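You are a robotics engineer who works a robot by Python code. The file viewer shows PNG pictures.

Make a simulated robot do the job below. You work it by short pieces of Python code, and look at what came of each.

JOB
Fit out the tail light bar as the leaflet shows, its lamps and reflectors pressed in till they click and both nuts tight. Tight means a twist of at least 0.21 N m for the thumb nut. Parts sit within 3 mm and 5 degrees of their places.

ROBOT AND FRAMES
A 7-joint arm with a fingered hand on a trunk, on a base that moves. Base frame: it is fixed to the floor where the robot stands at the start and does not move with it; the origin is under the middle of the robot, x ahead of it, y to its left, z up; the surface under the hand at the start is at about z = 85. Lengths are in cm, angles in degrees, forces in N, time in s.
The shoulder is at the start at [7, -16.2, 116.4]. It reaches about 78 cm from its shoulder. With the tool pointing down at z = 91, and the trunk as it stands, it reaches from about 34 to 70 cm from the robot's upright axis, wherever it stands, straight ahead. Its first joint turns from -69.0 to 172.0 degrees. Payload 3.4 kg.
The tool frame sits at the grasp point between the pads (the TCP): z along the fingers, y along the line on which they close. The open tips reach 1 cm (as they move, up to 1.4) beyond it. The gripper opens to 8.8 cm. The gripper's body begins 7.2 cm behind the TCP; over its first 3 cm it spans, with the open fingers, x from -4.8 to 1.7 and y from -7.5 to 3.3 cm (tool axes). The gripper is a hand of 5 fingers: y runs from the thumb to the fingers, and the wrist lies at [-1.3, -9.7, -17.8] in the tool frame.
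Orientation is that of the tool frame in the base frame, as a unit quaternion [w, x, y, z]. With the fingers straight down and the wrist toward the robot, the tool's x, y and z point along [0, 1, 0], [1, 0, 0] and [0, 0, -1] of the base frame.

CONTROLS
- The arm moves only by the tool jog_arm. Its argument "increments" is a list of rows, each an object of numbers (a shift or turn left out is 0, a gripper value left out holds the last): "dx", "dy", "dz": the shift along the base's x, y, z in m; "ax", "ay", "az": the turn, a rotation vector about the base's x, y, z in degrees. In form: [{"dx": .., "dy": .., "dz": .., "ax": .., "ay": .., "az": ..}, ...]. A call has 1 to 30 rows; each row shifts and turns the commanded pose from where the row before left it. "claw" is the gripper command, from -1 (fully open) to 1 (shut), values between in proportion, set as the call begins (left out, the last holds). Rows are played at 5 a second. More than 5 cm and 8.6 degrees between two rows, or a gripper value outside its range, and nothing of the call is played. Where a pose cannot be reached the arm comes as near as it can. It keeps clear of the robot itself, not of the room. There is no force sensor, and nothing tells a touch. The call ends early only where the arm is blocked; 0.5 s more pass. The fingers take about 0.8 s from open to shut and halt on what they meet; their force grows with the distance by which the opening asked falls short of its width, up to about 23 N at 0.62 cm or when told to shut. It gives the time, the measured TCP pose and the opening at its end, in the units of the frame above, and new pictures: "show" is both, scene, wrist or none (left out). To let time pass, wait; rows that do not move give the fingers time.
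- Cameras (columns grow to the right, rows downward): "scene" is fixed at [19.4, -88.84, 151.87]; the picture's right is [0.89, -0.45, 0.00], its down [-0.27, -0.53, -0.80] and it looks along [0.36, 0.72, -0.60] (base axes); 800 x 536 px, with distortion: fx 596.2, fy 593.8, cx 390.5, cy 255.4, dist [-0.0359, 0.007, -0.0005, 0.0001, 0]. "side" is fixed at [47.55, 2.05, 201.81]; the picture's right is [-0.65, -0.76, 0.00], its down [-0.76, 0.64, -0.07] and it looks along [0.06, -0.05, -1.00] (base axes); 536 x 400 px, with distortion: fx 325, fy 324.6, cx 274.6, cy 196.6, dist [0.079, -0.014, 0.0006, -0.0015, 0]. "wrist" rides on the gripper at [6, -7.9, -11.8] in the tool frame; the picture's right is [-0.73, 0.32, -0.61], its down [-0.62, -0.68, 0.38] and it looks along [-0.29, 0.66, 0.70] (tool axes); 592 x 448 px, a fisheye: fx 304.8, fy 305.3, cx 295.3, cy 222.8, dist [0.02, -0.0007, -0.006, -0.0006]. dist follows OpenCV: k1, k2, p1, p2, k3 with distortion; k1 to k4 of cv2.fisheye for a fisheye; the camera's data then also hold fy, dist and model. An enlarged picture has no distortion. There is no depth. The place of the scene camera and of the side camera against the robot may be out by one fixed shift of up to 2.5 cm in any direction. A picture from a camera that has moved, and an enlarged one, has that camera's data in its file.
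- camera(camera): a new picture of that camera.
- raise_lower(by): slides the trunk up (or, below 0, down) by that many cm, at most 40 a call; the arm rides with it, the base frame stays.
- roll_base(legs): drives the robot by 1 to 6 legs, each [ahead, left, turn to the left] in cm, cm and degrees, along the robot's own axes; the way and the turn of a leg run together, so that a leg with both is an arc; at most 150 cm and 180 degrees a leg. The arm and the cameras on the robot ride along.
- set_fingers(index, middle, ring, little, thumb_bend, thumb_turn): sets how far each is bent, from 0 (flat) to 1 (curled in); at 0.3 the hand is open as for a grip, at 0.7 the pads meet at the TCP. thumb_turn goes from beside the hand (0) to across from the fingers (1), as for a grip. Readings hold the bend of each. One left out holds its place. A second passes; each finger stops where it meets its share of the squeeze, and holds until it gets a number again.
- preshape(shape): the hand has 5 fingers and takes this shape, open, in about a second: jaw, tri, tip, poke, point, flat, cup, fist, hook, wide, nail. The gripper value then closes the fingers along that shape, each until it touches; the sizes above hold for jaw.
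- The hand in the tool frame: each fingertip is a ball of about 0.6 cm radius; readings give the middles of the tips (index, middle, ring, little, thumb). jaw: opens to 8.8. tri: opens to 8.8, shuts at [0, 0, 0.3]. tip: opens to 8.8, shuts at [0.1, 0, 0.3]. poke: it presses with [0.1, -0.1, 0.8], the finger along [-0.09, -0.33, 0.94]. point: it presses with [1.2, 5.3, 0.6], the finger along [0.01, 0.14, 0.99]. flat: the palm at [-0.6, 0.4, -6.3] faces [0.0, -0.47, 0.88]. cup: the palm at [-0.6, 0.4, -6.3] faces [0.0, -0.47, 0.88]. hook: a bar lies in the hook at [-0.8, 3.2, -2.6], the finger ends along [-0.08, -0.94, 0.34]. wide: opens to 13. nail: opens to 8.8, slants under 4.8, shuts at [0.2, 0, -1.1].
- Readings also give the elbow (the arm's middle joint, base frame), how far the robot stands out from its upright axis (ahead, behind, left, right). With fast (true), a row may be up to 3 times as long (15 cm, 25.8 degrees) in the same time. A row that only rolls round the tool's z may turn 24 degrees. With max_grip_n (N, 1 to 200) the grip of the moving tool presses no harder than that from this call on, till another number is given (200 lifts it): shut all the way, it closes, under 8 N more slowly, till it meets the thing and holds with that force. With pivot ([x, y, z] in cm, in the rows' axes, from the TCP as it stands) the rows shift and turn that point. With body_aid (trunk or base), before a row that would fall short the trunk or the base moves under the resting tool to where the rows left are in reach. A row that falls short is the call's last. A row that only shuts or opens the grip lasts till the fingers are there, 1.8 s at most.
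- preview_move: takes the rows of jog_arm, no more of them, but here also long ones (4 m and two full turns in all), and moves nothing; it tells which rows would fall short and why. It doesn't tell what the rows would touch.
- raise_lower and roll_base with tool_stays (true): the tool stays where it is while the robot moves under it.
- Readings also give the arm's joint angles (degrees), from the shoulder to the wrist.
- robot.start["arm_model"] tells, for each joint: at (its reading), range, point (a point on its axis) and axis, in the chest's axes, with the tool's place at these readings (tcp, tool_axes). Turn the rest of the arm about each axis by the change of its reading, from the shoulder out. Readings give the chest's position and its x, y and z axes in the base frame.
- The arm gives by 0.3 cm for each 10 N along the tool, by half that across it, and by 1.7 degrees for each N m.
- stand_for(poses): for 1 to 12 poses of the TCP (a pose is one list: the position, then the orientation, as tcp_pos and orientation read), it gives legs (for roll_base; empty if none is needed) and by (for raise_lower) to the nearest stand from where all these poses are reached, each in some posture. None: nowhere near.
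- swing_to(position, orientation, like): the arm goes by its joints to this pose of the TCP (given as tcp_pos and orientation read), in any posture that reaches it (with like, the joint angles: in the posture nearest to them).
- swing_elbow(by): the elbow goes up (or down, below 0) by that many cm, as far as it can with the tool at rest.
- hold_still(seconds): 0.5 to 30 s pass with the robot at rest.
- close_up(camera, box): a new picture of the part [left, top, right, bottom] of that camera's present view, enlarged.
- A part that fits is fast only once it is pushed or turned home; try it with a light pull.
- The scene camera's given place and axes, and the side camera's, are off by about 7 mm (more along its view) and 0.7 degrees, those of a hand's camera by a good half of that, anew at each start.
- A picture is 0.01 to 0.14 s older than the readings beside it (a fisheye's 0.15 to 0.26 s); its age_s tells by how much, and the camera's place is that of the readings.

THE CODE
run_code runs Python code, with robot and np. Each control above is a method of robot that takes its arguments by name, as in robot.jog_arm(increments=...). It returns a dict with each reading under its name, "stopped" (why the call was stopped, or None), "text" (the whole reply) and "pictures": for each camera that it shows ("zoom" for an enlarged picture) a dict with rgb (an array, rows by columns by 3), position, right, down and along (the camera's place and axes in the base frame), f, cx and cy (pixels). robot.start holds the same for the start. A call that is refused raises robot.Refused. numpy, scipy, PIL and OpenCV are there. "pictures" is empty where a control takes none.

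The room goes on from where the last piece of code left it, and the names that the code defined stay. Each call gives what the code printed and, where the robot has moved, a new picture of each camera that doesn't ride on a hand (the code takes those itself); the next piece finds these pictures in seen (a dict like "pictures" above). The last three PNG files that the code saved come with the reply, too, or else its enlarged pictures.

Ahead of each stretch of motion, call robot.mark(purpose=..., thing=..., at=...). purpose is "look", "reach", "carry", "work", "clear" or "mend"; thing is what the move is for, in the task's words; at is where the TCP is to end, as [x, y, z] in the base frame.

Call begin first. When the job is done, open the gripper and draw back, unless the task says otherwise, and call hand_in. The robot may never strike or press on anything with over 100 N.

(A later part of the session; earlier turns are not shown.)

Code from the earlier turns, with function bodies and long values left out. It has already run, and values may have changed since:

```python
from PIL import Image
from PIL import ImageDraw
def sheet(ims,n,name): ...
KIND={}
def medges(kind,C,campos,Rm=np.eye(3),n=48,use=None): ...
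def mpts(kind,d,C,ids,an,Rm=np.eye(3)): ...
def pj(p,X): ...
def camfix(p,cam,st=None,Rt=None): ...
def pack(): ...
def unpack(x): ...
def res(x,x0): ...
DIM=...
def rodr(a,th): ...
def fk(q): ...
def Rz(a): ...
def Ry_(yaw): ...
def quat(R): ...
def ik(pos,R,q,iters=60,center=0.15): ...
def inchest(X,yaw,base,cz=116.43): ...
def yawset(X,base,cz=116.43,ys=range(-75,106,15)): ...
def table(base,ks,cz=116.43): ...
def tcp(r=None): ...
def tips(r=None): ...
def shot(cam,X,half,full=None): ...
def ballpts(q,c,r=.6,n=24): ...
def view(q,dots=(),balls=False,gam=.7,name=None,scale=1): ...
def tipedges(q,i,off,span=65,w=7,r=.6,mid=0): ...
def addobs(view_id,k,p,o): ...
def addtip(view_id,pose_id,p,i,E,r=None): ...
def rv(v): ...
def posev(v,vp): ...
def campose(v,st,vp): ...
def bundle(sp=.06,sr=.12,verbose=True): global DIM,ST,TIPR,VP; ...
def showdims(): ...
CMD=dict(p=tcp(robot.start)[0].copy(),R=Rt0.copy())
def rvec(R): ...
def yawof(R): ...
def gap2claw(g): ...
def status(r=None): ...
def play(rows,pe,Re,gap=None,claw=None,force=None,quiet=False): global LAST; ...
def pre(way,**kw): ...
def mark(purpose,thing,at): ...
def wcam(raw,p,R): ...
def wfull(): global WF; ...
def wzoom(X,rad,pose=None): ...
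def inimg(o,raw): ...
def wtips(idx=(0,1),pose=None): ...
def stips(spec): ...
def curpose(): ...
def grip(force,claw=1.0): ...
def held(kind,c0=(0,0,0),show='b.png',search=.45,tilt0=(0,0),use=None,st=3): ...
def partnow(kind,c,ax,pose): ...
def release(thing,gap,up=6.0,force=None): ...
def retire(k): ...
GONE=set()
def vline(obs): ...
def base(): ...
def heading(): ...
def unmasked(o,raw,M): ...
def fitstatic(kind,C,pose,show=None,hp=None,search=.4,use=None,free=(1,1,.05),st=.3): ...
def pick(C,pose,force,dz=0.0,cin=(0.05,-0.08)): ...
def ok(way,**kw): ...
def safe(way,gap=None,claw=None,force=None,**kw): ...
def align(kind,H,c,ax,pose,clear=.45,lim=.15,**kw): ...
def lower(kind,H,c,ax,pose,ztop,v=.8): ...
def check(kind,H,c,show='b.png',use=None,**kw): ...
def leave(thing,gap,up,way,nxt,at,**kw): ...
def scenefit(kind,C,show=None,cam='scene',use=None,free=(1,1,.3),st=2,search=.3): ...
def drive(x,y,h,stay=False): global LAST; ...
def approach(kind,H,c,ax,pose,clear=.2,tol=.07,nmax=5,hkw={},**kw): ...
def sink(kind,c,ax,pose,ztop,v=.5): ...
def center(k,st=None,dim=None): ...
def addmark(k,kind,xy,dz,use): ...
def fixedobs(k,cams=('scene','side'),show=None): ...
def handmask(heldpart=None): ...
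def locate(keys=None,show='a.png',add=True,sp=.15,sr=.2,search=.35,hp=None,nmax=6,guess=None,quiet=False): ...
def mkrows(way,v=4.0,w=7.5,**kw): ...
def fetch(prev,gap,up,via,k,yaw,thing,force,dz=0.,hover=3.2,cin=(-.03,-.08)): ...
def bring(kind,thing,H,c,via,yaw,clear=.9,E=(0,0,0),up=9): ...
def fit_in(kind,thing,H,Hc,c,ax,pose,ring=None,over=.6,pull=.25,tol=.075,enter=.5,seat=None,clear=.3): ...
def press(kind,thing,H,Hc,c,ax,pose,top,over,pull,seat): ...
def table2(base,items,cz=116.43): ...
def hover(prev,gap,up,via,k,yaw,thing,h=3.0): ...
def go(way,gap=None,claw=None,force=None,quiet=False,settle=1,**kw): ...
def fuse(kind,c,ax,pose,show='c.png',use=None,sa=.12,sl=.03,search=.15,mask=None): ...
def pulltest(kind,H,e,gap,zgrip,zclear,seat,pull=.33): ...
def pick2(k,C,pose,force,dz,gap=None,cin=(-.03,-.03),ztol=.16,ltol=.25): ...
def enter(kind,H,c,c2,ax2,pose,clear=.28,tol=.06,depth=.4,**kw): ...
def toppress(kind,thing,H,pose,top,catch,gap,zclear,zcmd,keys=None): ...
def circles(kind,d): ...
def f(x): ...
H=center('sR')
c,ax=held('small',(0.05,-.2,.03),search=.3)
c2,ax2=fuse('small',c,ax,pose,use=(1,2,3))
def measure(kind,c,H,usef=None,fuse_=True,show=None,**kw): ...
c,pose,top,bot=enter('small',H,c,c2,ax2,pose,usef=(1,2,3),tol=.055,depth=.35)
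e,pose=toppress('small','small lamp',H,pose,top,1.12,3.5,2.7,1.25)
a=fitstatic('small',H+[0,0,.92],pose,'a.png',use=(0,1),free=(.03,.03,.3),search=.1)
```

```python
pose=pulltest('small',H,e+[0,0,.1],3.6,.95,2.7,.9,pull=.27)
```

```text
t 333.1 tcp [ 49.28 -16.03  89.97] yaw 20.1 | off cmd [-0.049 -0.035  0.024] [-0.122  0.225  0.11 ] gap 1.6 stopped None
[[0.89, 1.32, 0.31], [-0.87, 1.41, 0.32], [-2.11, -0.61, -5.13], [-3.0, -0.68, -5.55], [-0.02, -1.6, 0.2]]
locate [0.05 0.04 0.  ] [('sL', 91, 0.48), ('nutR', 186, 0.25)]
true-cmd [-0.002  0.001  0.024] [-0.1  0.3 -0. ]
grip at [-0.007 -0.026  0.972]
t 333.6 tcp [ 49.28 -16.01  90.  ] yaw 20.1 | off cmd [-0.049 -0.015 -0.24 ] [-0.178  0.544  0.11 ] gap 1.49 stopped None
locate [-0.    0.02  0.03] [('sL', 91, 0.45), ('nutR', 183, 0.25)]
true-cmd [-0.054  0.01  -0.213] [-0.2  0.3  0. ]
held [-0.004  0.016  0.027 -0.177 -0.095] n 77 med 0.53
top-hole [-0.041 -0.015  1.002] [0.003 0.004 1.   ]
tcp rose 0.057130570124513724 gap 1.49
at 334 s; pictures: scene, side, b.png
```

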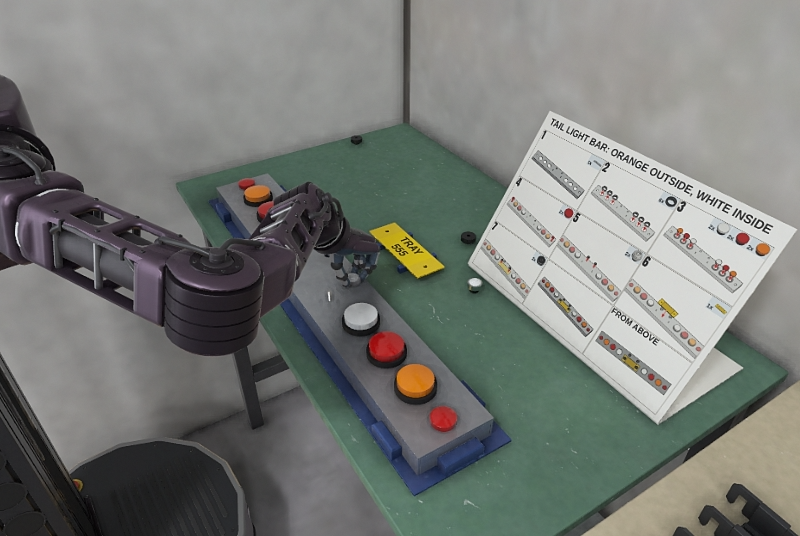

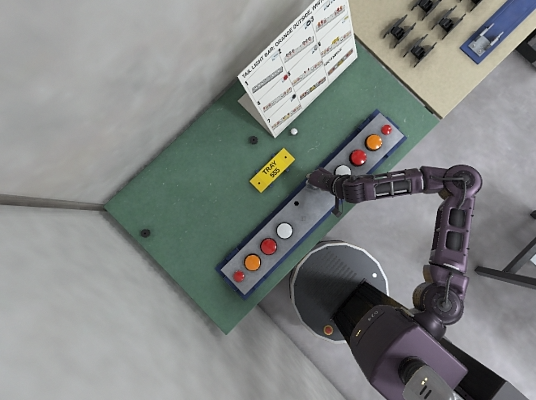

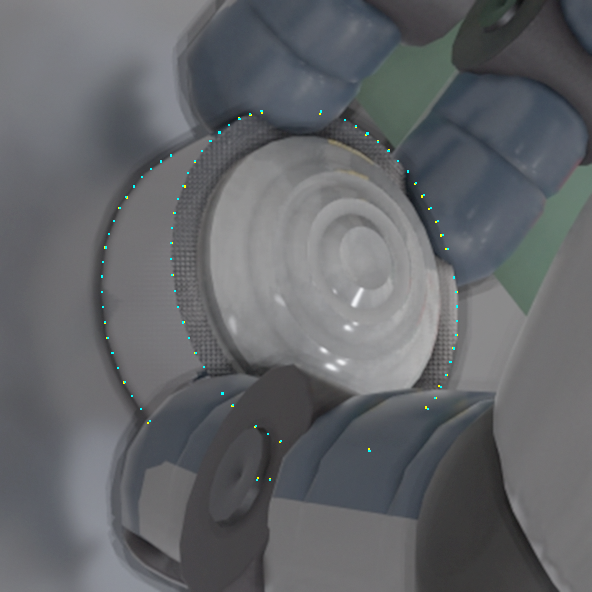

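```python
LAST=robot.hold_still(seconds=0.5); status()
c,ax,pose,top=check('small',H,np.array([0,0,.08]),use=(0,1,3),show='b.png')
x1=scenefit('small',H+[0,0,.92],'c.png',use=(1,3),free=(.02,.02,.3),st=.5,search=.15)
```

```text
t 334.1 tcp [ 49.36 -15.8   90.3 ] yaw 20.0 | off cmd [0.031 0.195 0.06 ] [-0.122  0.225  0.044] gap 1.49 stopped None
locate [-0.01 -0.12 -0.17] [('sL', 90, 0.28), ('nutR', 186, 0.25)]
true-cmd [ 0.025  0.071 -0.109] [-0.1  0.3  0. ]
held [ 0.006 -0.008 -0.028  0.824 -0.015] n 137 med 0.49
top-hole [0.011 0.047 1.161] [0.019 0.008 1.   ]
scene small [ 49.336 -15.969  89.99    0.076  -0.023] d [ 0.002 -0.001  0.071] med 1.36
at 334 s; pictures: scene, side, b.png, c.png
```

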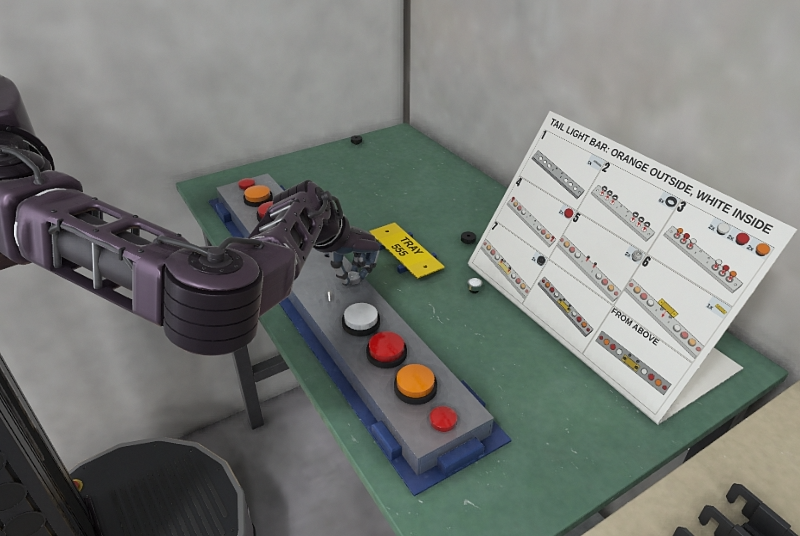

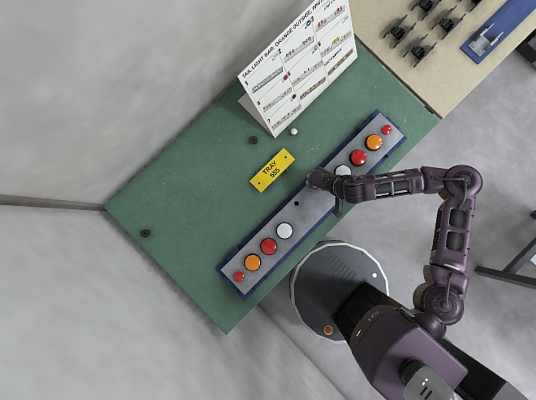

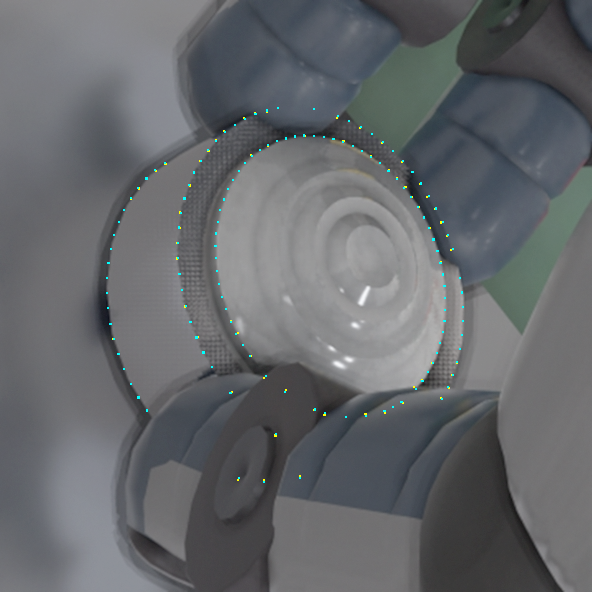

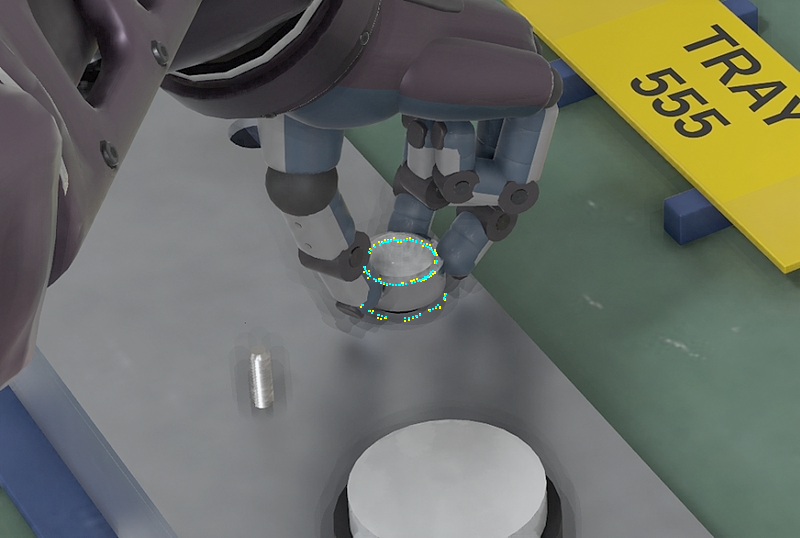

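```python
mark('mend','small lamp',H+[0,0,1])
play([{},{}],CMD['p'],CMD['R'],gap=3.3)
c,ax,pose,top=check('small',H,np.array([0,0,.1]),use=(0,1,3),show='b.png')
a=fitstatic('small',H+[0,0,.95],pose,use=(0,1),free=(.01,.01,.3),search=.1)
x1=scenefit('small',H+[0,0,.95],'c.png',use=(1,3),free=(.01,.01,.3),st=.3,search=.15)
for k in ('l1','l2','l3','l4','l5','l6','f0','f7'):
    print(k,end=' '); scenefit(KIND[k],center(k),use=(0,1),free=(.005,.005,.3),st=.1,search=.1)
```

```text
t 335.6 tcp [ 49.37 -15.81  90.25] yaw 20.1 | off cmd [0.041 0.185 0.01 ] [-0.216  0.291  0.11 ] gap 3.4 stopped None
locate [-0.05 -0.11 -0.02] [('sL', 91, 0.44), ('nutR', 184, 0.25)]
true-cmd [-0.012  0.072 -0.014] [-0.2  0.4 -0. ]
held [ 0.004 -0.024  0.12  -0.134  0.1  ] n 173 med 0.48
top-hole [-0.042  0.04   1.108] [0.005 0.001 1.   ]
fit small [ 49.335 -15.957  90.034   0.     -0.027] d [0.001 0.012 0.086] n 70 med 1.37
scene small [ 49.328 -15.966  90.058   0.041  -0.037] d [-0.006  0.003  0.11 ] med 0.74
l1 scene lamp [43.171 17.137 90.91   0.004 -0.004] d [-0.002  0.    -0.008] med 0.52
l2 scene lamp [43.725  9.665 90.921  0.003 -0.002] d [-0.001  0.     0.003] med 1.0
l3 scene lamp [44.283  2.195 90.807 -0.003 -0.003] d [-0.     0.    -0.111] med 1.0
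l4 scene lamp [ 46.342 -25.707  90.895  -0.     -0.001] d [-0.003  0.001 -0.024] med 0.76
l5 scene lamp [ 46.893 -33.179  90.876  -0.002   0.004] d [-0.002  0.001 -0.042] med 0.74
l6 scene lamp [ 47.445 -40.643  90.873   0.002   0.002] d [-0.003  0.002 -0.045] med 0.73
f0 scene refl [42.691 23.615 89.941  0.005 -0.002] d [-0.001  0.     0.142] med 0.76
f7 scene refl [ 47.927 -47.125  89.751  -0.001   0.   ] d [-0.003  0.002 -0.047] med 0.5
at 336 s; pictures: scene, side, b.png, c.png
```

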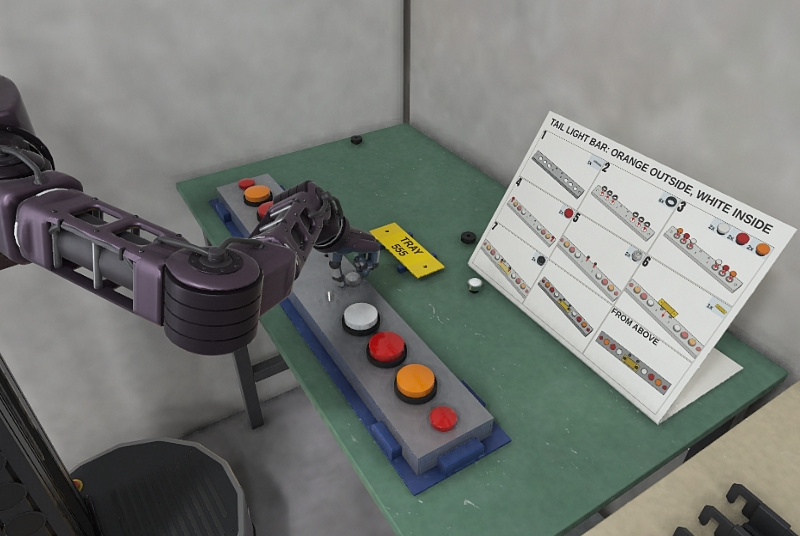

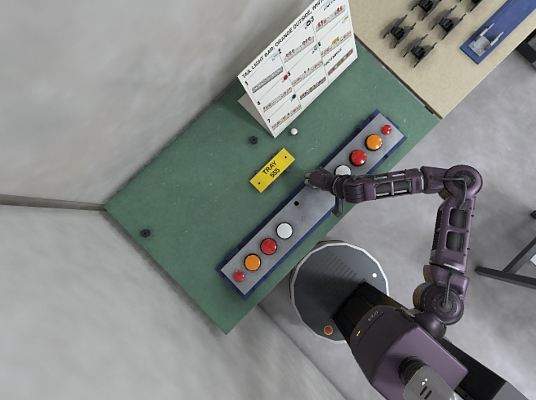

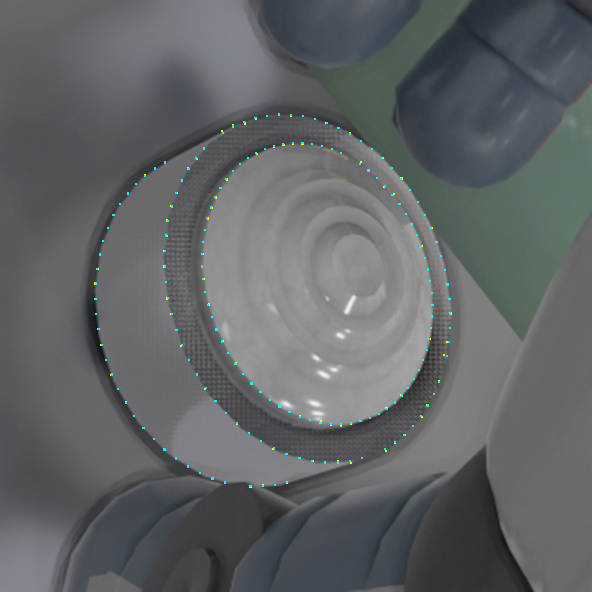

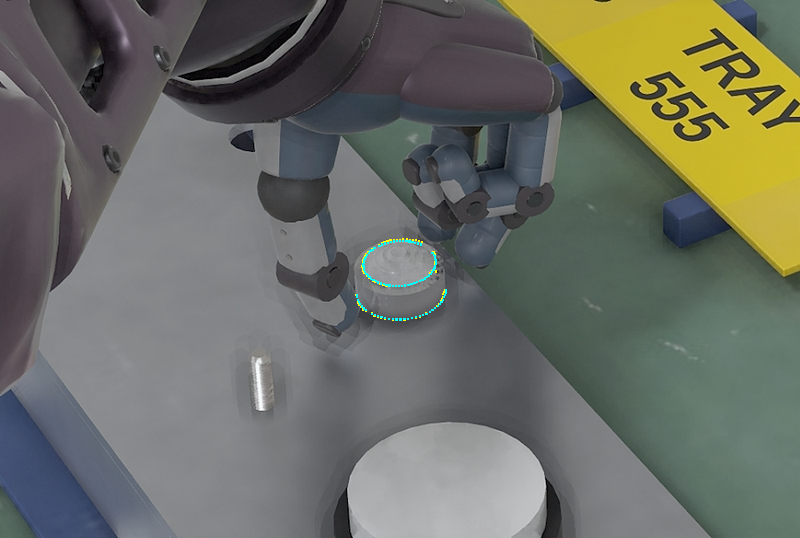

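```python
def gapview(k,dzs=(0,.12),out=520,half=2.4):
    C=center(k); kind=KIND[k]; q=shot('scene',C,2); s=q['f']/np.linalg.norm(C-q['position']); u=pj(q,C-[0,0,.4])[0]; h=half*s
    im=Image.fromarray(q['rgb']).point(lambda v:int(255*(v/255)**.7)).transform((out,out),Image.EXTENT,(u[0]-h+.5,u[1]-h+.5,u[0]+h+.5,u[1]+h+.5),Image.BICUBIC); d=ImageDraw.Draw(im)
    for dz,col in zip(dzs,((0,255,255),(255,255,0))):
        ids,an=medges(kind,C,q['position'],use=(0,1),n=28)
        for e in (pj(q,mpts(kind,DIM[kind],C+[0,0,dz],ids,an))-u+h)*out/(2*h): d.ellipse([e[0]-1,e[1]-1,e[0]+1,e[1]+1],fill=col)
    d.text((3,3),k,fill=(255,255,255)); return im
sheet([gapview('f0'),gapview('f7')],2,'a.png')
sheet([gapview(k,half=3.4,out=460) for k in('l1','l4','l5')],3,'b.png')
for z in (.8,.92): scenefit('refl',center('h0')+[0,0,z],use=(0,1),free=(.03,.03,.3),st=.3,search=.0)
```

```text
scene refl [42.655 23.623 89.935  0.038 -0.032] d [-0.037  0.008  0.137] med 0.27
scene refl [42.656 23.622 89.934  0.046 -0.026] d [-0.036  0.007  0.016] med 0.38
at 336 s; pictures: a.png, b.png
```

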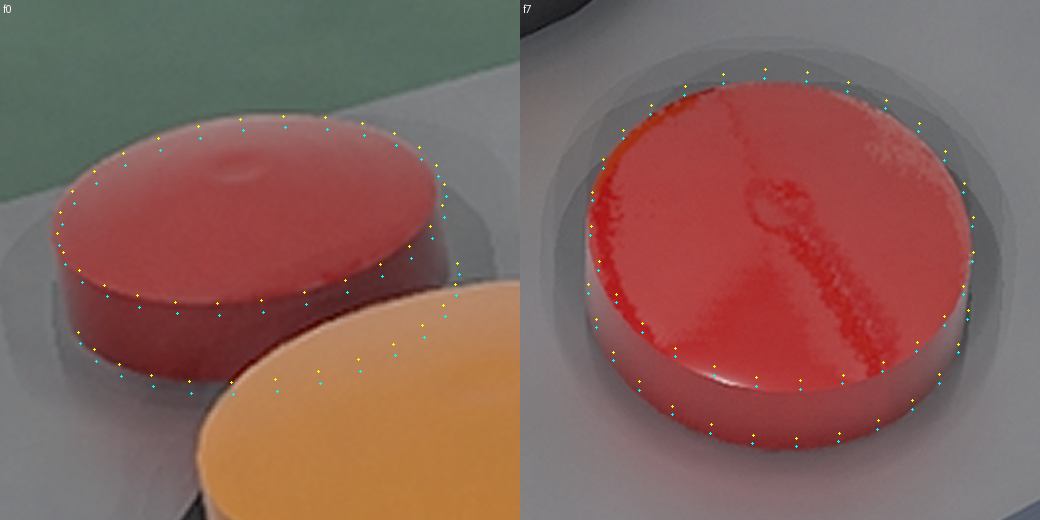

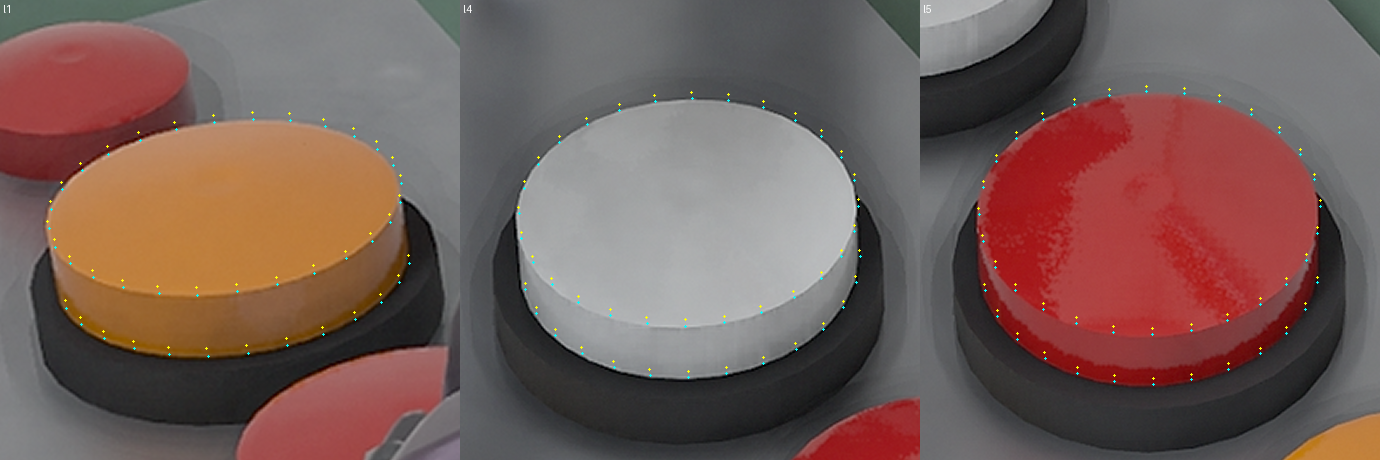

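```python
GONE.add('f0')
go([(CMD['p']+[0,-.04,-.1],None)],settle=0,quiet=True); grip(10)
go([(CMD['p']+[0,0,1.05],None)],v=.5,settle=2)
c=np.array([0,-.05,.05]); c,c2,ax2,pose,top,bot=measure('small',c,H,usef=(1,2,3),show='b.png')
```

```text
t 337.3 tcp [ 49.38 -15.88  90.05] yaw 20.2 | off cmd [ 0.051  0.155 -0.09 ] [-0.15   0.385  0.204] gap 2.1 stopped None
[[0.72, 1.5, 0.45], [-0.82, 1.38, 0.32], [-2.05, -0.61, -4.94], [-2.99, -0.7, -5.32], [0.23, -1.61, 0.14]]
t 338.9 tcp [ 49.28 -16.1   91.27] yaw 20.0 | off cmd [-0.049 -0.065  0.08 ] [-0.056  0.319 -0.05 ] gap 2.08 stopped None
locate [ 0.06  0.09 -0.1 ] [('sL', 92, 0.5), ('l3', 92, 0.25), ('nutR', 179, 0.25)]
true-cmd [ 0.012  0.03  -0.018] [-0.3  0.4  0. ]
held [ 0.065 -0.003 -0.1    0.831 -1.091] n 167 med 0.32
fuse moved [ 0.02  -0.025 -0.076] n 121 med 0.26
  >> bottom-hole [-0.024 -0.049  0.352] [0.014 0.026 1.   ] | hand cam only [-0.043 -0.027  0.428]
at 339 s; pictures: scene, side, b.png, c.png
```

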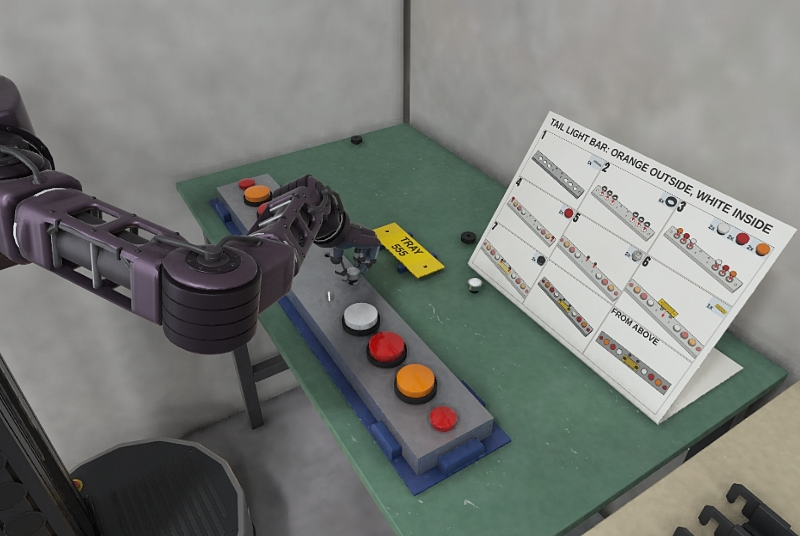

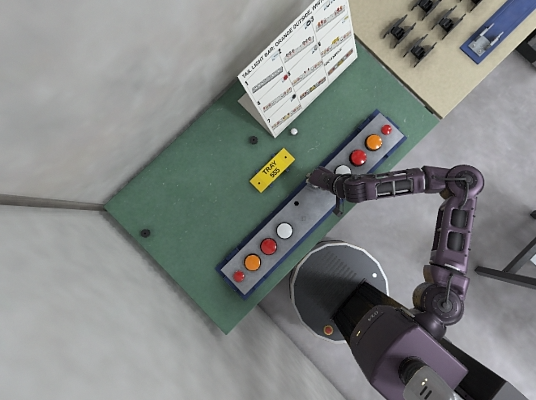

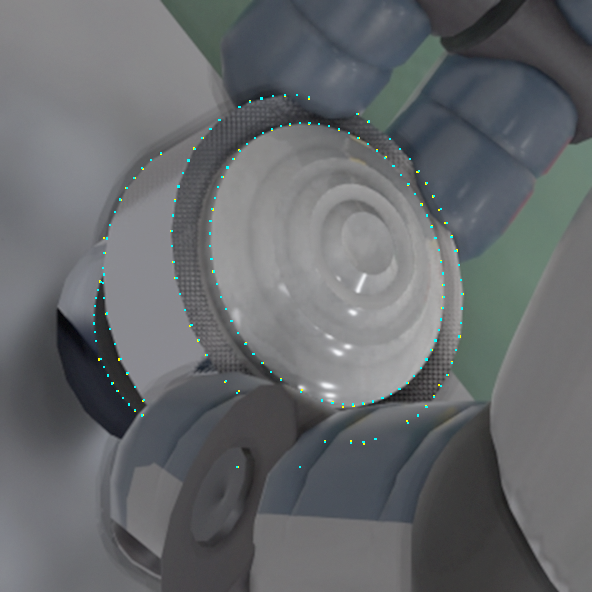

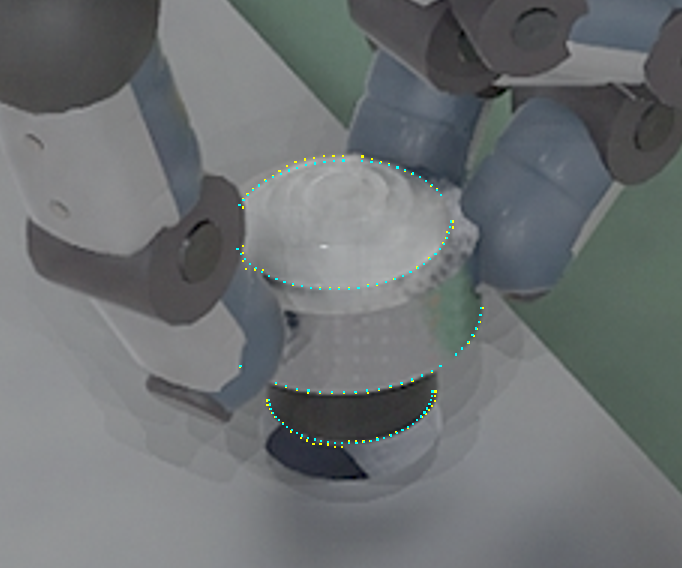

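```python
def toppress(kind,thing,H,pose,top,catch,gap,zclear,zcmd,keys=None):
    e=pose[0]-CMD['p']; xy=H[:2]-e[:2]
    go([(CMD['p']+[0,0,H[2]+catch-top[2]],None)],v=.4,settle=0,quiet=True)
    mark('work',thing,H+[0,0,zcmd+.8])
    play([{}],CMD['p'],CMD['R'],gap=gap,quiet=True)
    go([(np.r_[xy,H[2]+zclear-e[2]],None)],v=1,settle=0,quiet=True)
    play([{}],CMD['p'],CMD['R'],gap=.25,force=12,quiet=True)
    go([(np.r_[xy,H[2]+zcmd-e[2]],None)],v=.5); print(LAST['fingertips'])
    pose=locate(keys=keys,show=None); print('tcp over bar',pose[0]-H)
    return e,pose
def height(kind,H,pose=None,z=None,show='c.png'):
    z=DIM[kind]['t']+.05 if z is None else z
    x=scenefit(kind,H+[0,0,z],show,use=(1,3) if kind=='small' else (0,1),free=(.03,.03,.3),st=.4,search=.15); out=[x[2]-H[2]]
    if pose is not None: out.append(fitstatic(kind,H+[0,0,z],pose,'a.png',use=(0,1),free=(.03,.03,.3),search=.12)[2]-H[2])
    print('HEIGHT',np.round(out,3)); return out
def lightpull(kind,H,e,gap,zgrip,zclear,pull=.35,force=2):
    xy=H[:2]-e[:2]
    go([(np.r_[xy,H[2]+zclear-e[2]],None)],v=.9,settle=0,quiet=True)
    play([{}],CMD['p'],CMD['R'],gap=gap,quiet=True)
    go([(np.r_[xy,H[2]+zgrip-e[2]],None)],v=.7,settle=0,quiet=True)
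    grip(force)
    pose=locate(hp=(kind,np.zeros(3)),show=None); z0=pose[0][2]; print('grip at',pose[0]-H); height(kind,H)
    go([(CMD['p']+[0,0,pull],None)],v=.2,settle=3); print(LAST['fingertips'])
    pose=locate(hp=(kind,np.zeros(3)),show=None); print('tcp rose',pose[0][2]-z0,'gap',LAST['finger_gap']); height(kind,H,pose)
    return pose
go([(CMD['p']+[0.02,.035,-.7],None)],v=.35,quiet=True,settle=1)
c,c2,ax2,pose,top,bot=measure('small',c,H,usef=(1,3))
assert bot[2]-H[2]<-.2
e,pose=toppress('small','small lamp',H,pose,top,1.15,3.4,2.7,1.3)
h=height('small',H,pose)
```

```text
locate [ 0.01 -0.03  0.  ] [('sL', 93, 0.48), ('nutR', 183, 0.25)]
true-cmd [-0.008 -0.006 -0.088] [-0.2  0.4  0. ]
held [ 0.059  0.007 -0.083  0.735 -1.076] n 165 med 0.49
fuse moved [ 0.01  -0.022 -0.068] n 87 med 0.26
  >> bottom-hole [-0.017 -0.043 -0.427] [0.012 0.022 1.   ] | hand cam only [-0.028 -0.026 -0.359]
t 347.2 tcp [ 49.54 -15.86  91.11] yaw 20.0 | off cmd [0.198 0.102 0.724] [-0.131 -0.188 -0.05 ] gap 0.23 stopped None
[[0.71, 0.68, 0.31], [-0.82, 0.62, 0.2], [-2.16, -0.58, -4.64], [-3.05, -0.74, -5.21], [-0.06, -0.86, 0.35]]
locate [-0.02 -0.1  -0.11] [('sL', 92, 0.46), ('nutR', 182, 0.24)]
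true-cmd [ 0.174 -0.002  0.616] [-0.2 -0.2 -0.1]
tcp over bar [0.183 0.004 2.004]
scene small [ 49.321 -15.965  89.701  -0.025   0.026] d [-0.013  0.003 -0.245] med 1.07
fit small [ 49.335 -15.966  89.896  -0.016  -0.002] d [ 0.001  0.003 -0.049] n 50 med 0.27
HEIGHT [0.702 0.898]
at 347 s; pictures: scene, side, c.png, a.png
```

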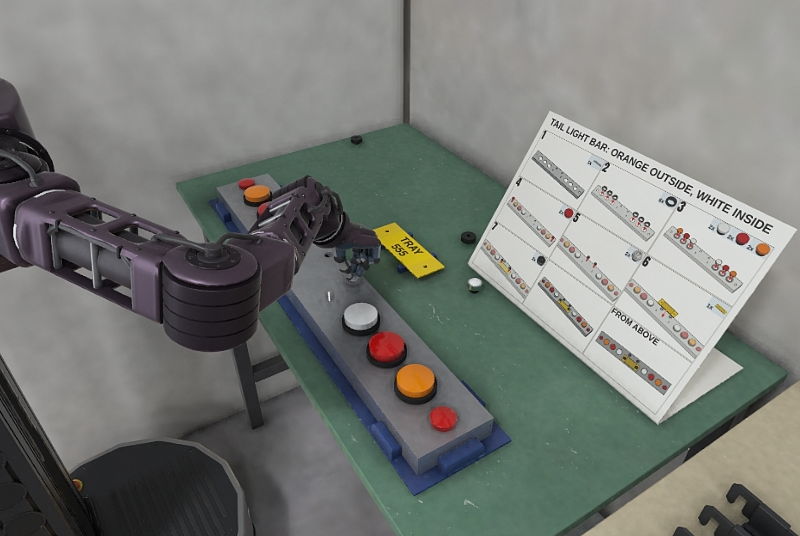

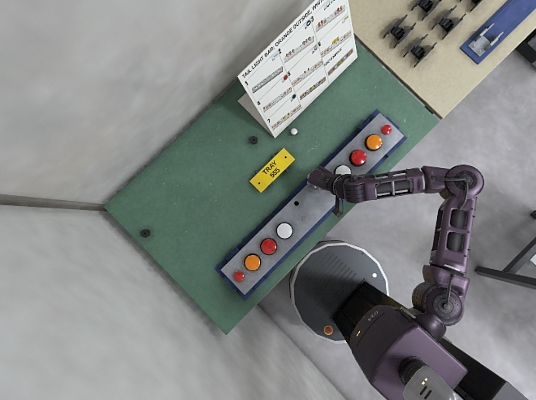

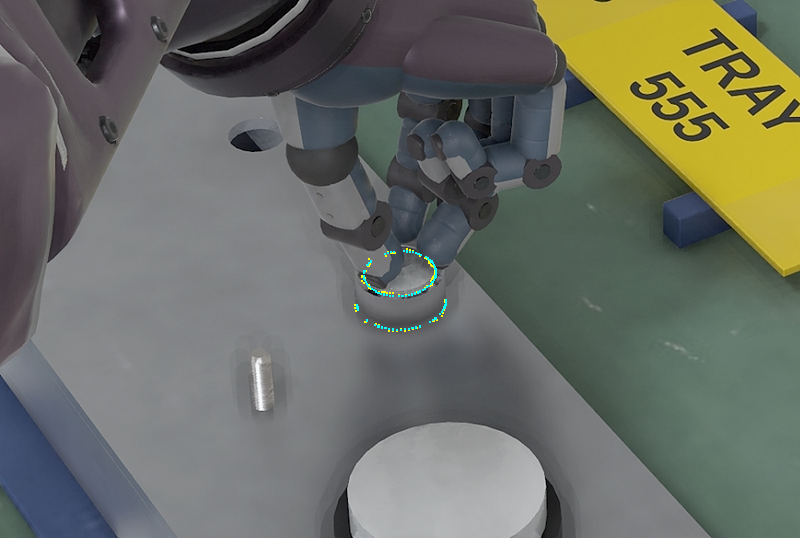

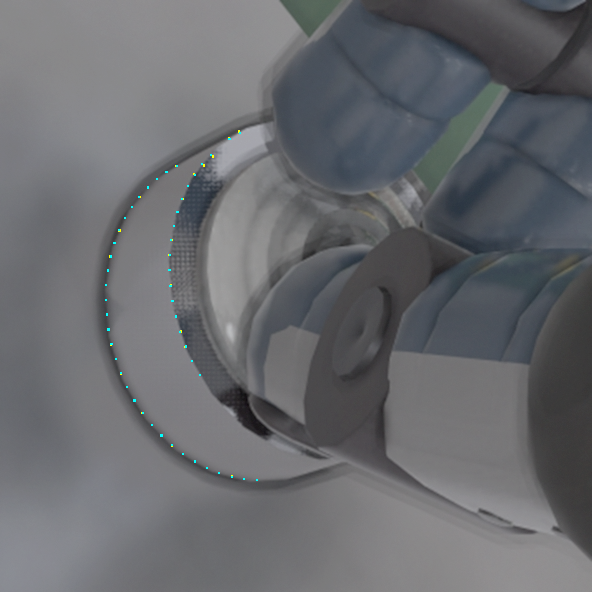

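```python
pose=lightpull('small',H,e+[0,0,.1],3.4,.95,2.7)
```

```text
t 352.0 tcp [ 49.43 -15.87  90.05] yaw 20.1 | off cmd [0.088 0.092 0.114] [-0.028  0.16   0.11 ] gap 2.63 stopped None
[[0.71, 1.57, 0.31], [-0.68, 2.05, 0.28], [-2.16, -0.58, -4.64], [-3.05, -0.74, -5.21], [0.04, -1.95, 0.17]]
locate [ 0.    0.04 -0.08] [('sL', 91, 0.44), ('nutR', 183, 0.25)]
true-cmd [0.088 0.132 0.038] [-0.1  0.2 -0. ]
grip at [0.097 0.138 0.976]
scene small [ 49.309 -15.959  89.911   0.052  -0.008] d [-0.025  0.009 -0.035] med 0.3
HEIGHT [0.912]
t 353.7 tcp [ 49.35 -15.96  90.15] yaw 20.2 | off cmd [ 0.008  0.002 -0.136] [-0.15   0.385  0.204] gap 2.09 stopped None
[[0.81, 1.52, 0.42], [-0.71, 1.96, 0.29], [-2.1, -0.46, -4.89], [-3.11, -0.68, -5.42], [0.0, -1.91, 0.27]]
locate [ 0.04 -0.02 -0.1 ] [('sL', 89, 0.46), ('nutR', 184, 0.24)]
true-cmd [ 0.049 -0.015 -0.236] [-0.2  0.5  0.1]
tcp rose 0.07526395726958413 gap 2.09
scene small [ 49.311 -15.96   89.908   0.033   0.008] d [-0.022  0.009 -0.037] med 0.5
fit small [ 49.323 -15.974  89.934  -0.013  -0.028] d [-0.011 -0.005 -0.012] n 50 med 0.52
HEIGHT [0.91  0.935]
at 354 s; pictures: scene, side, c.png, a.png
```

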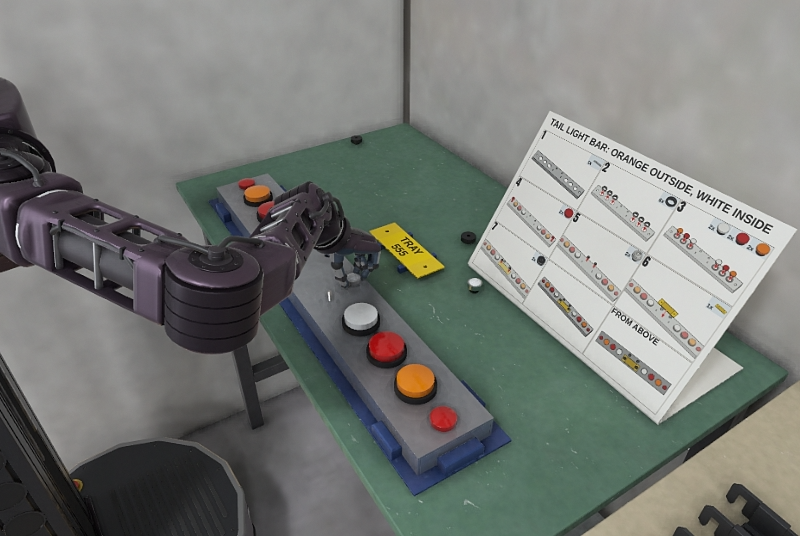

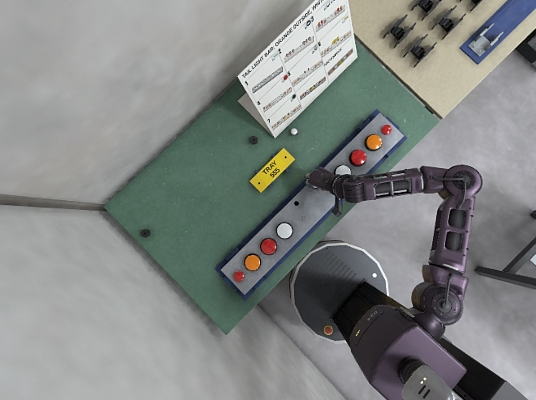

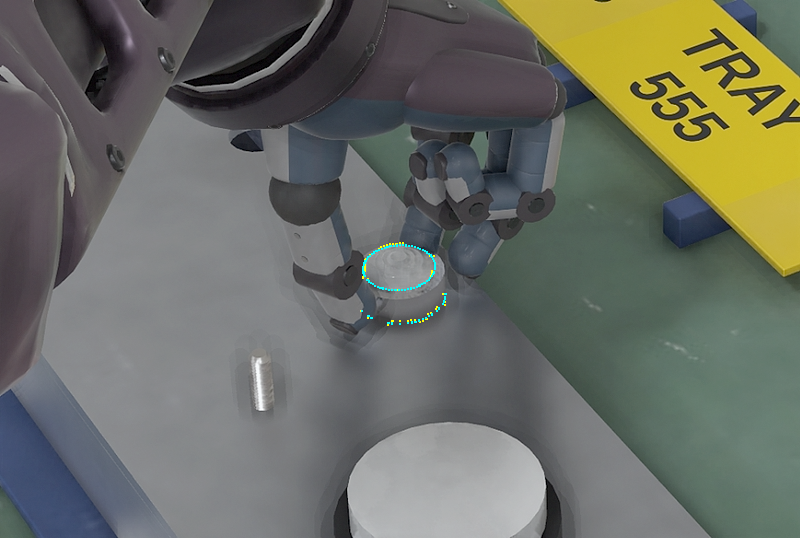

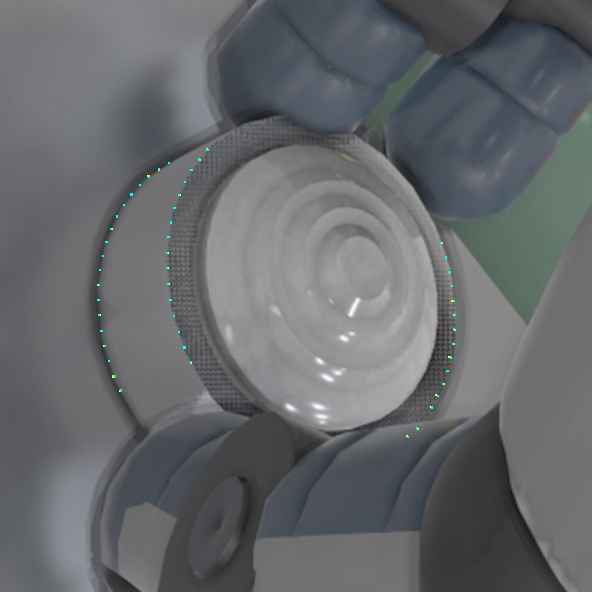

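```python
H0=center('h0'); p=CMD['p'].copy(); mark('clear','small lamp',p+[0,0,4])
way=[(p+[0,0,5],None),(H0+[1,-4,6.5],35),(H0+[0,.05,3.0],35)]
assert ok(way)
play([{}],CMD['p'],CMD['R'],gap=4.6,quiet=True); mark('mend','reflector',H0+[0,0,1]); go(way)
pose=locate(keys=['l1','l2'],show=None); h=height('refl',H0,pose,z=.93)
print('small',end=' '); height('small',center('sR'),show=None)
for k in ('l3','l4','l5','l6','f7'):
    print(k,end=' '); scenefit(KIND[k],center(k),use=(0,1),free=(.03,.03,.3),st=.1,search=.1)
```

```text
t 359.0 tcp [42.65 23.79 91.79] yaw 35.1 | off cmd [-0.043  0.125 -0.208] [-0.199  0.362  0.128] gap 4.63 stopped None
locate [ 0.05 -0.05 -0.03] [('l1', 73, 0.24)]
true-cmd [ 0.004  0.071 -0.239] [-0.2  0.3  0.1]
scene refl [42.663 23.621 89.949  0.069 -0.066] d [-0.029  0.006  0.02 ] med 0.48
fit refl [42.677 23.647 89.934  0.032 -0.071] d [-0.016  0.032  0.005] n 77 med 0.25
HEIGHT [0.95  0.935]
small scene small [ 49.305 -15.958  89.907   0.058  -0.016] d [-0.028  0.011 -0.039] med 0.27
HEIGHT [0.908]
l3 scene lamp [44.248  2.205 90.91   0.004 -0.002] d [-0.035  0.009 -0.008] med 0.24
l4 scene lamp [ 46.311 -25.695  90.893   0.002  -0.   ] d [-0.034  0.013 -0.025] med 0.25
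l5 scene lamp [ 46.867 -33.168  90.88    0.004   0.004] d [-0.028  0.013 -0.038] med 0.25
l6 scene lamp [ 47.426 -40.633  90.874   0.004   0.   ] d [-0.022  0.012 -0.044] med 0.24
f7 scene refl [ 47.913 -47.116  89.752  -0.002  -0.003] d [-0.017  0.011 -0.047] med 0.24
at 359 s; pictures: scene, side, c.png, a.png
```

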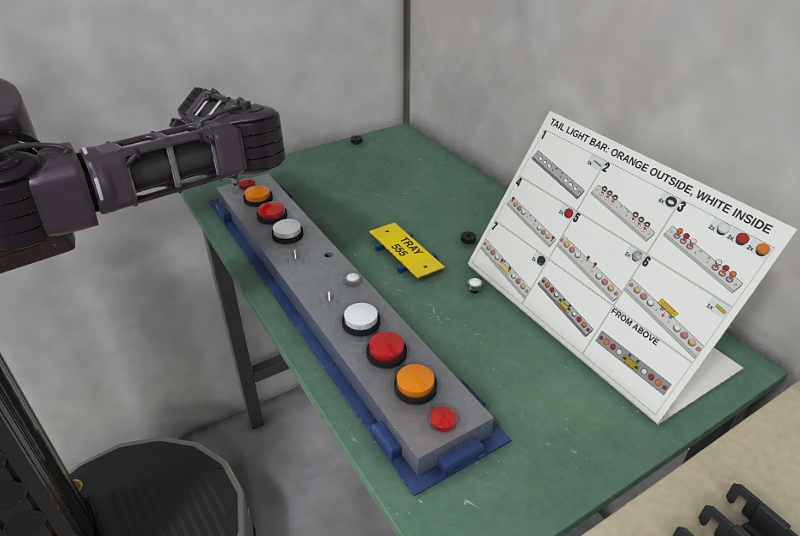

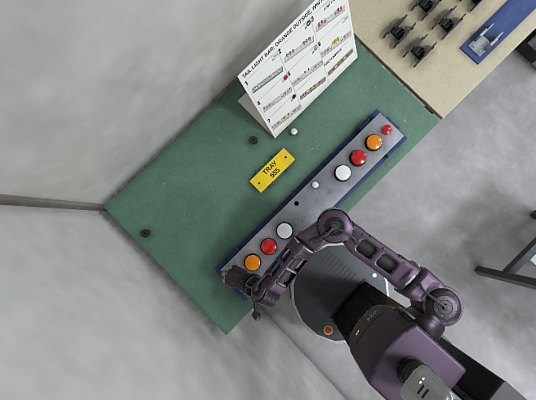

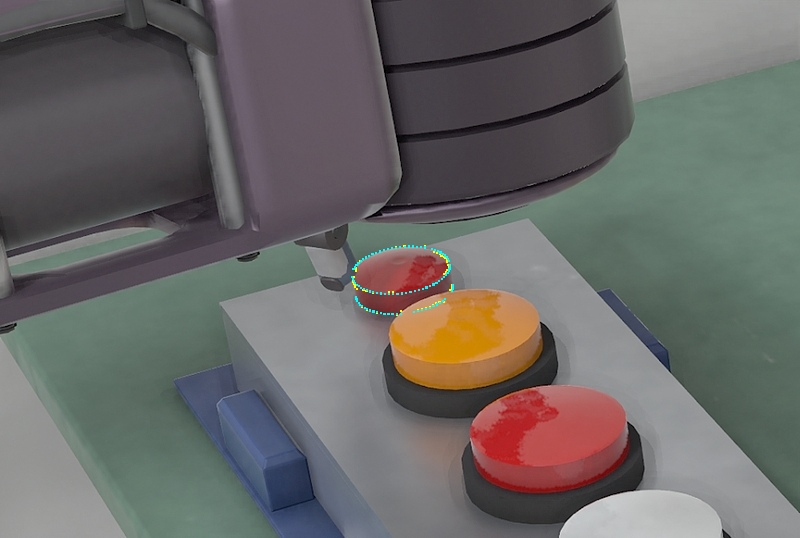

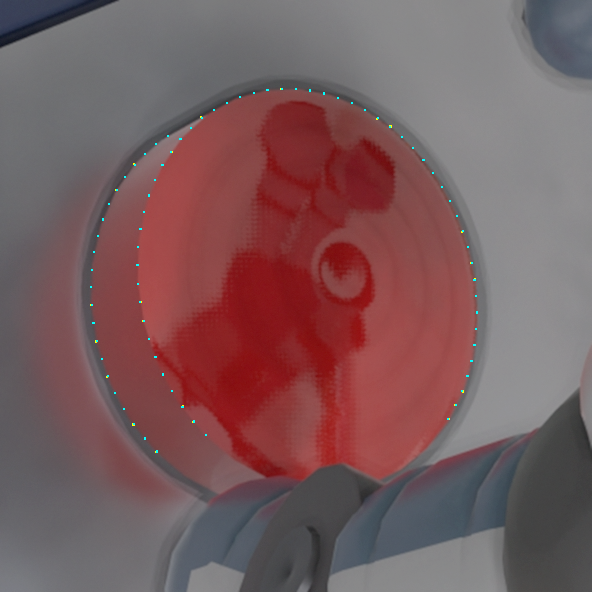

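```python
H=H0
go([(H+[-.01,0.02,1.02],None)],v=.9,settle=0,quiet=True); grip(10)
go([(CMD['p']+[0,0,1.25],None)],v=.6,settle=2)
c=np.array([0,-.05,.05]); c,c2,ax2,pose,top,bot=measure('refl',c,H,usef=(1,2),show='b.png')
```

```text
t 361.3 tcp [42.73 23.82 90.07] yaw 35.1 | off cmd [0.047 0.185 0.052] [-0.199  0.362  0.128] gap 2.87 stopped None
[[0.64, 1.94, 0.39], [-0.68, 1.83, 0.3], [-2.09, -0.59, -4.63], [-3.0, -0.69, -5.14], [0.05, -2.36, 0.25]]
t 363.0 tcp [42.75 23.71 91.23] yaw 35.1 | off cmd [ 0.067  0.075 -0.038] [-0.199  0.362  0.128] gap 2.61 stopped None
locate [ 0.05  0.02 -0.08] [('l1', 77, 0.23)]
true-cmd [ 0.114  0.096 -0.119] [-0.2  0.3  0.1]
held [-0.003 -0.064  0.01   1.13   0.825] n 77 med 0.34
fuse moved [-0.032 -0.004 -0.004] n 65 med 0.26
  >> bottom-hole [-0.039  0.078  0.263] [ 0.032 -0.003  0.999] | hand cam only [-0.003  0.072  0.267]
at 363 s; pictures: scene, side, b.png, c.png
```

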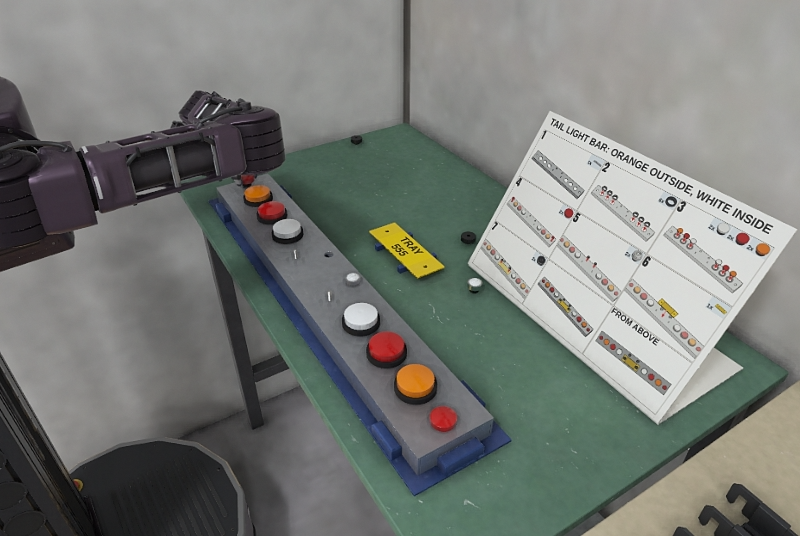

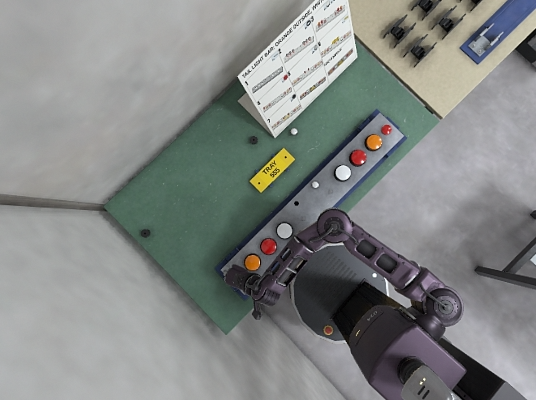

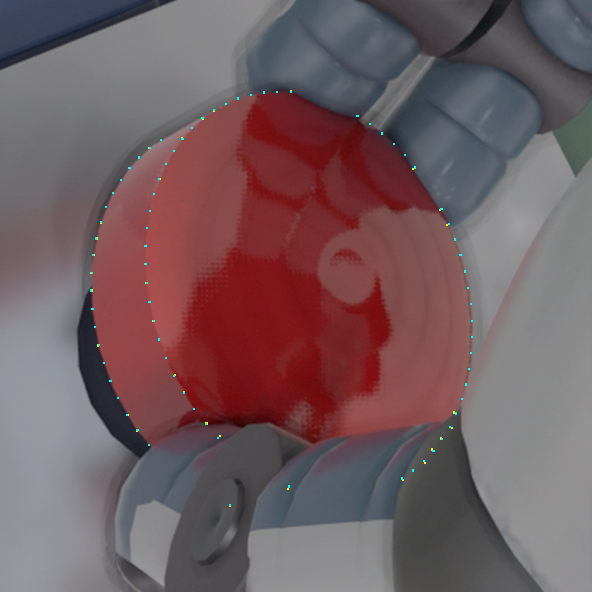

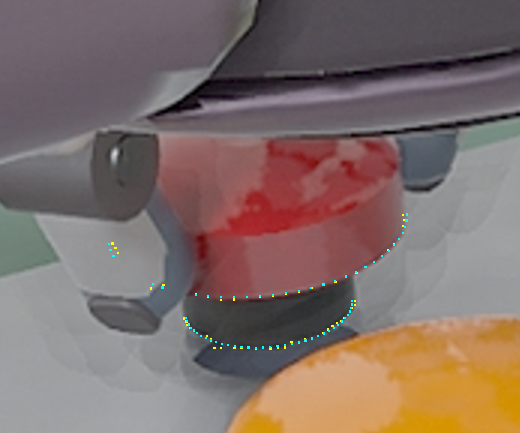

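```python
p=CMD['p'].copy(); go([(p+[0.01,-.06,-.05],None),(p+[0.01,-.06,-.72],None)],v=.3,blend=.02,quiet=True)
c,c2,ax2,pose,top,bot=measure('refl',c,H,fuse_=False)
assert bot[2]-H[2]<-.2
e,pose=toppress('refl','reflector',H,pose,top,1.05,4.3,2.55,1.25,keys=['l1'])
h=height('refl',H,pose)
if h[1]<.86: pose=lightpull('refl',H,e+[0,0,.05],4.3,.93,2.5,pull=.28)
```

```text
locate [-0.03  0.1  -0.06] [('l1', 73, 0.23)]
true-cmd [ 0.066  0.015 -0.088] [-0.2  0.3  0.1]
held [ 0.005 -0.034  0.033  0.75   0.667] n 75 med 0.26
  >> bottom-hole [-0.008 -0.043 -0.446] [0.023 0.001 1.   ] | hand cam only [-0.008 -0.043 -0.446]
t 371.4 tcp [42.65 23.76 91.09] yaw 35.3 | off cmd [0.023 0.16  0.754] [0.155 0.049 0.332] gap 0.51 stopped None
[[0.67, 0.64, 0.29], [-0.79, 0.58, 0.2], [-2.11, -0.56, -4.6], [-3.11, -0.66, -5.14], [-0.08, -0.92, 0.21]]
locate [ 0.04  0.01 -0.07] [('l1', 77, 0.24)]
true-cmd [0.059 0.174 0.688] [ 0.2 -0.   0.3]
tcp over bar [-0.007  0.159  2.026]
scene refl [42.673 23.619 89.798 -0.043 -0.068] d [-0.02   0.004 -0.052] med 0.52
fit refl [42.692 23.629 89.793  0.007 -0.084] d [-0.001  0.014 -0.057] n 62 med 0.31
HEIGHT [0.8   0.795]
t 376.0 tcp [42.9  23.69 90.1 ] yaw 35.1 | off cmd [0.273 0.09  0.134] [0.106 0.203 0.076] gap 2.9 stopped None
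[[0.78, 1.89, 0.31], [-0.64, 1.88, 0.39], [-2.22, -0.6, -4.66], [-3.16, -0.69, -5.24], [-0.06, -2.41, 0.29]]
locate [-0.1   0.04 -0.1 ] [('l1', 76, 0.24)]
true-cmd [0.178 0.131 0.034] [0.1 0.1 0.1]
grip at [0.111 0.116 1.002]
scene refl [42.675 23.619 89.802 -0.026  0.042] d [-0.018  0.004 -0.048] med 0.85
HEIGHT [0.804]
t 377.5 tcp [42.87 23.62 90.12] yaw 35.1 | off cmd [ 0.243  0.02  -0.126] [-0.097  0.309  0.076] gap 2.82 stopped None
[[0.82, 1.88, 0.3], [-0.75, 1.93, 0.37], [-2.08, -0.6, -4.86], [-3.12, -0.7, -5.45], [-0.07, -2.32, 0.31]]
locate [-0.11  0.03 -0.09] [('l1', 74, 0.25)]
true-cmd [ 0.136  0.048 -0.219] [-0.1  0.2  0.1]
tcp rose 0.026405635148250894 gap 2.82
scene refl [42.679 23.618 89.816  0.012  0.002] d [-0.014  0.003 -0.034] med 0.99
fit refl [42.698 23.625 89.826 -0.02  -0.024] d [ 0.005  0.01  -0.024] n 41 med 0.29
HEIGHT [0.818 0.828]
at 378 s; pictures: scene, side, c.png, a.png
```

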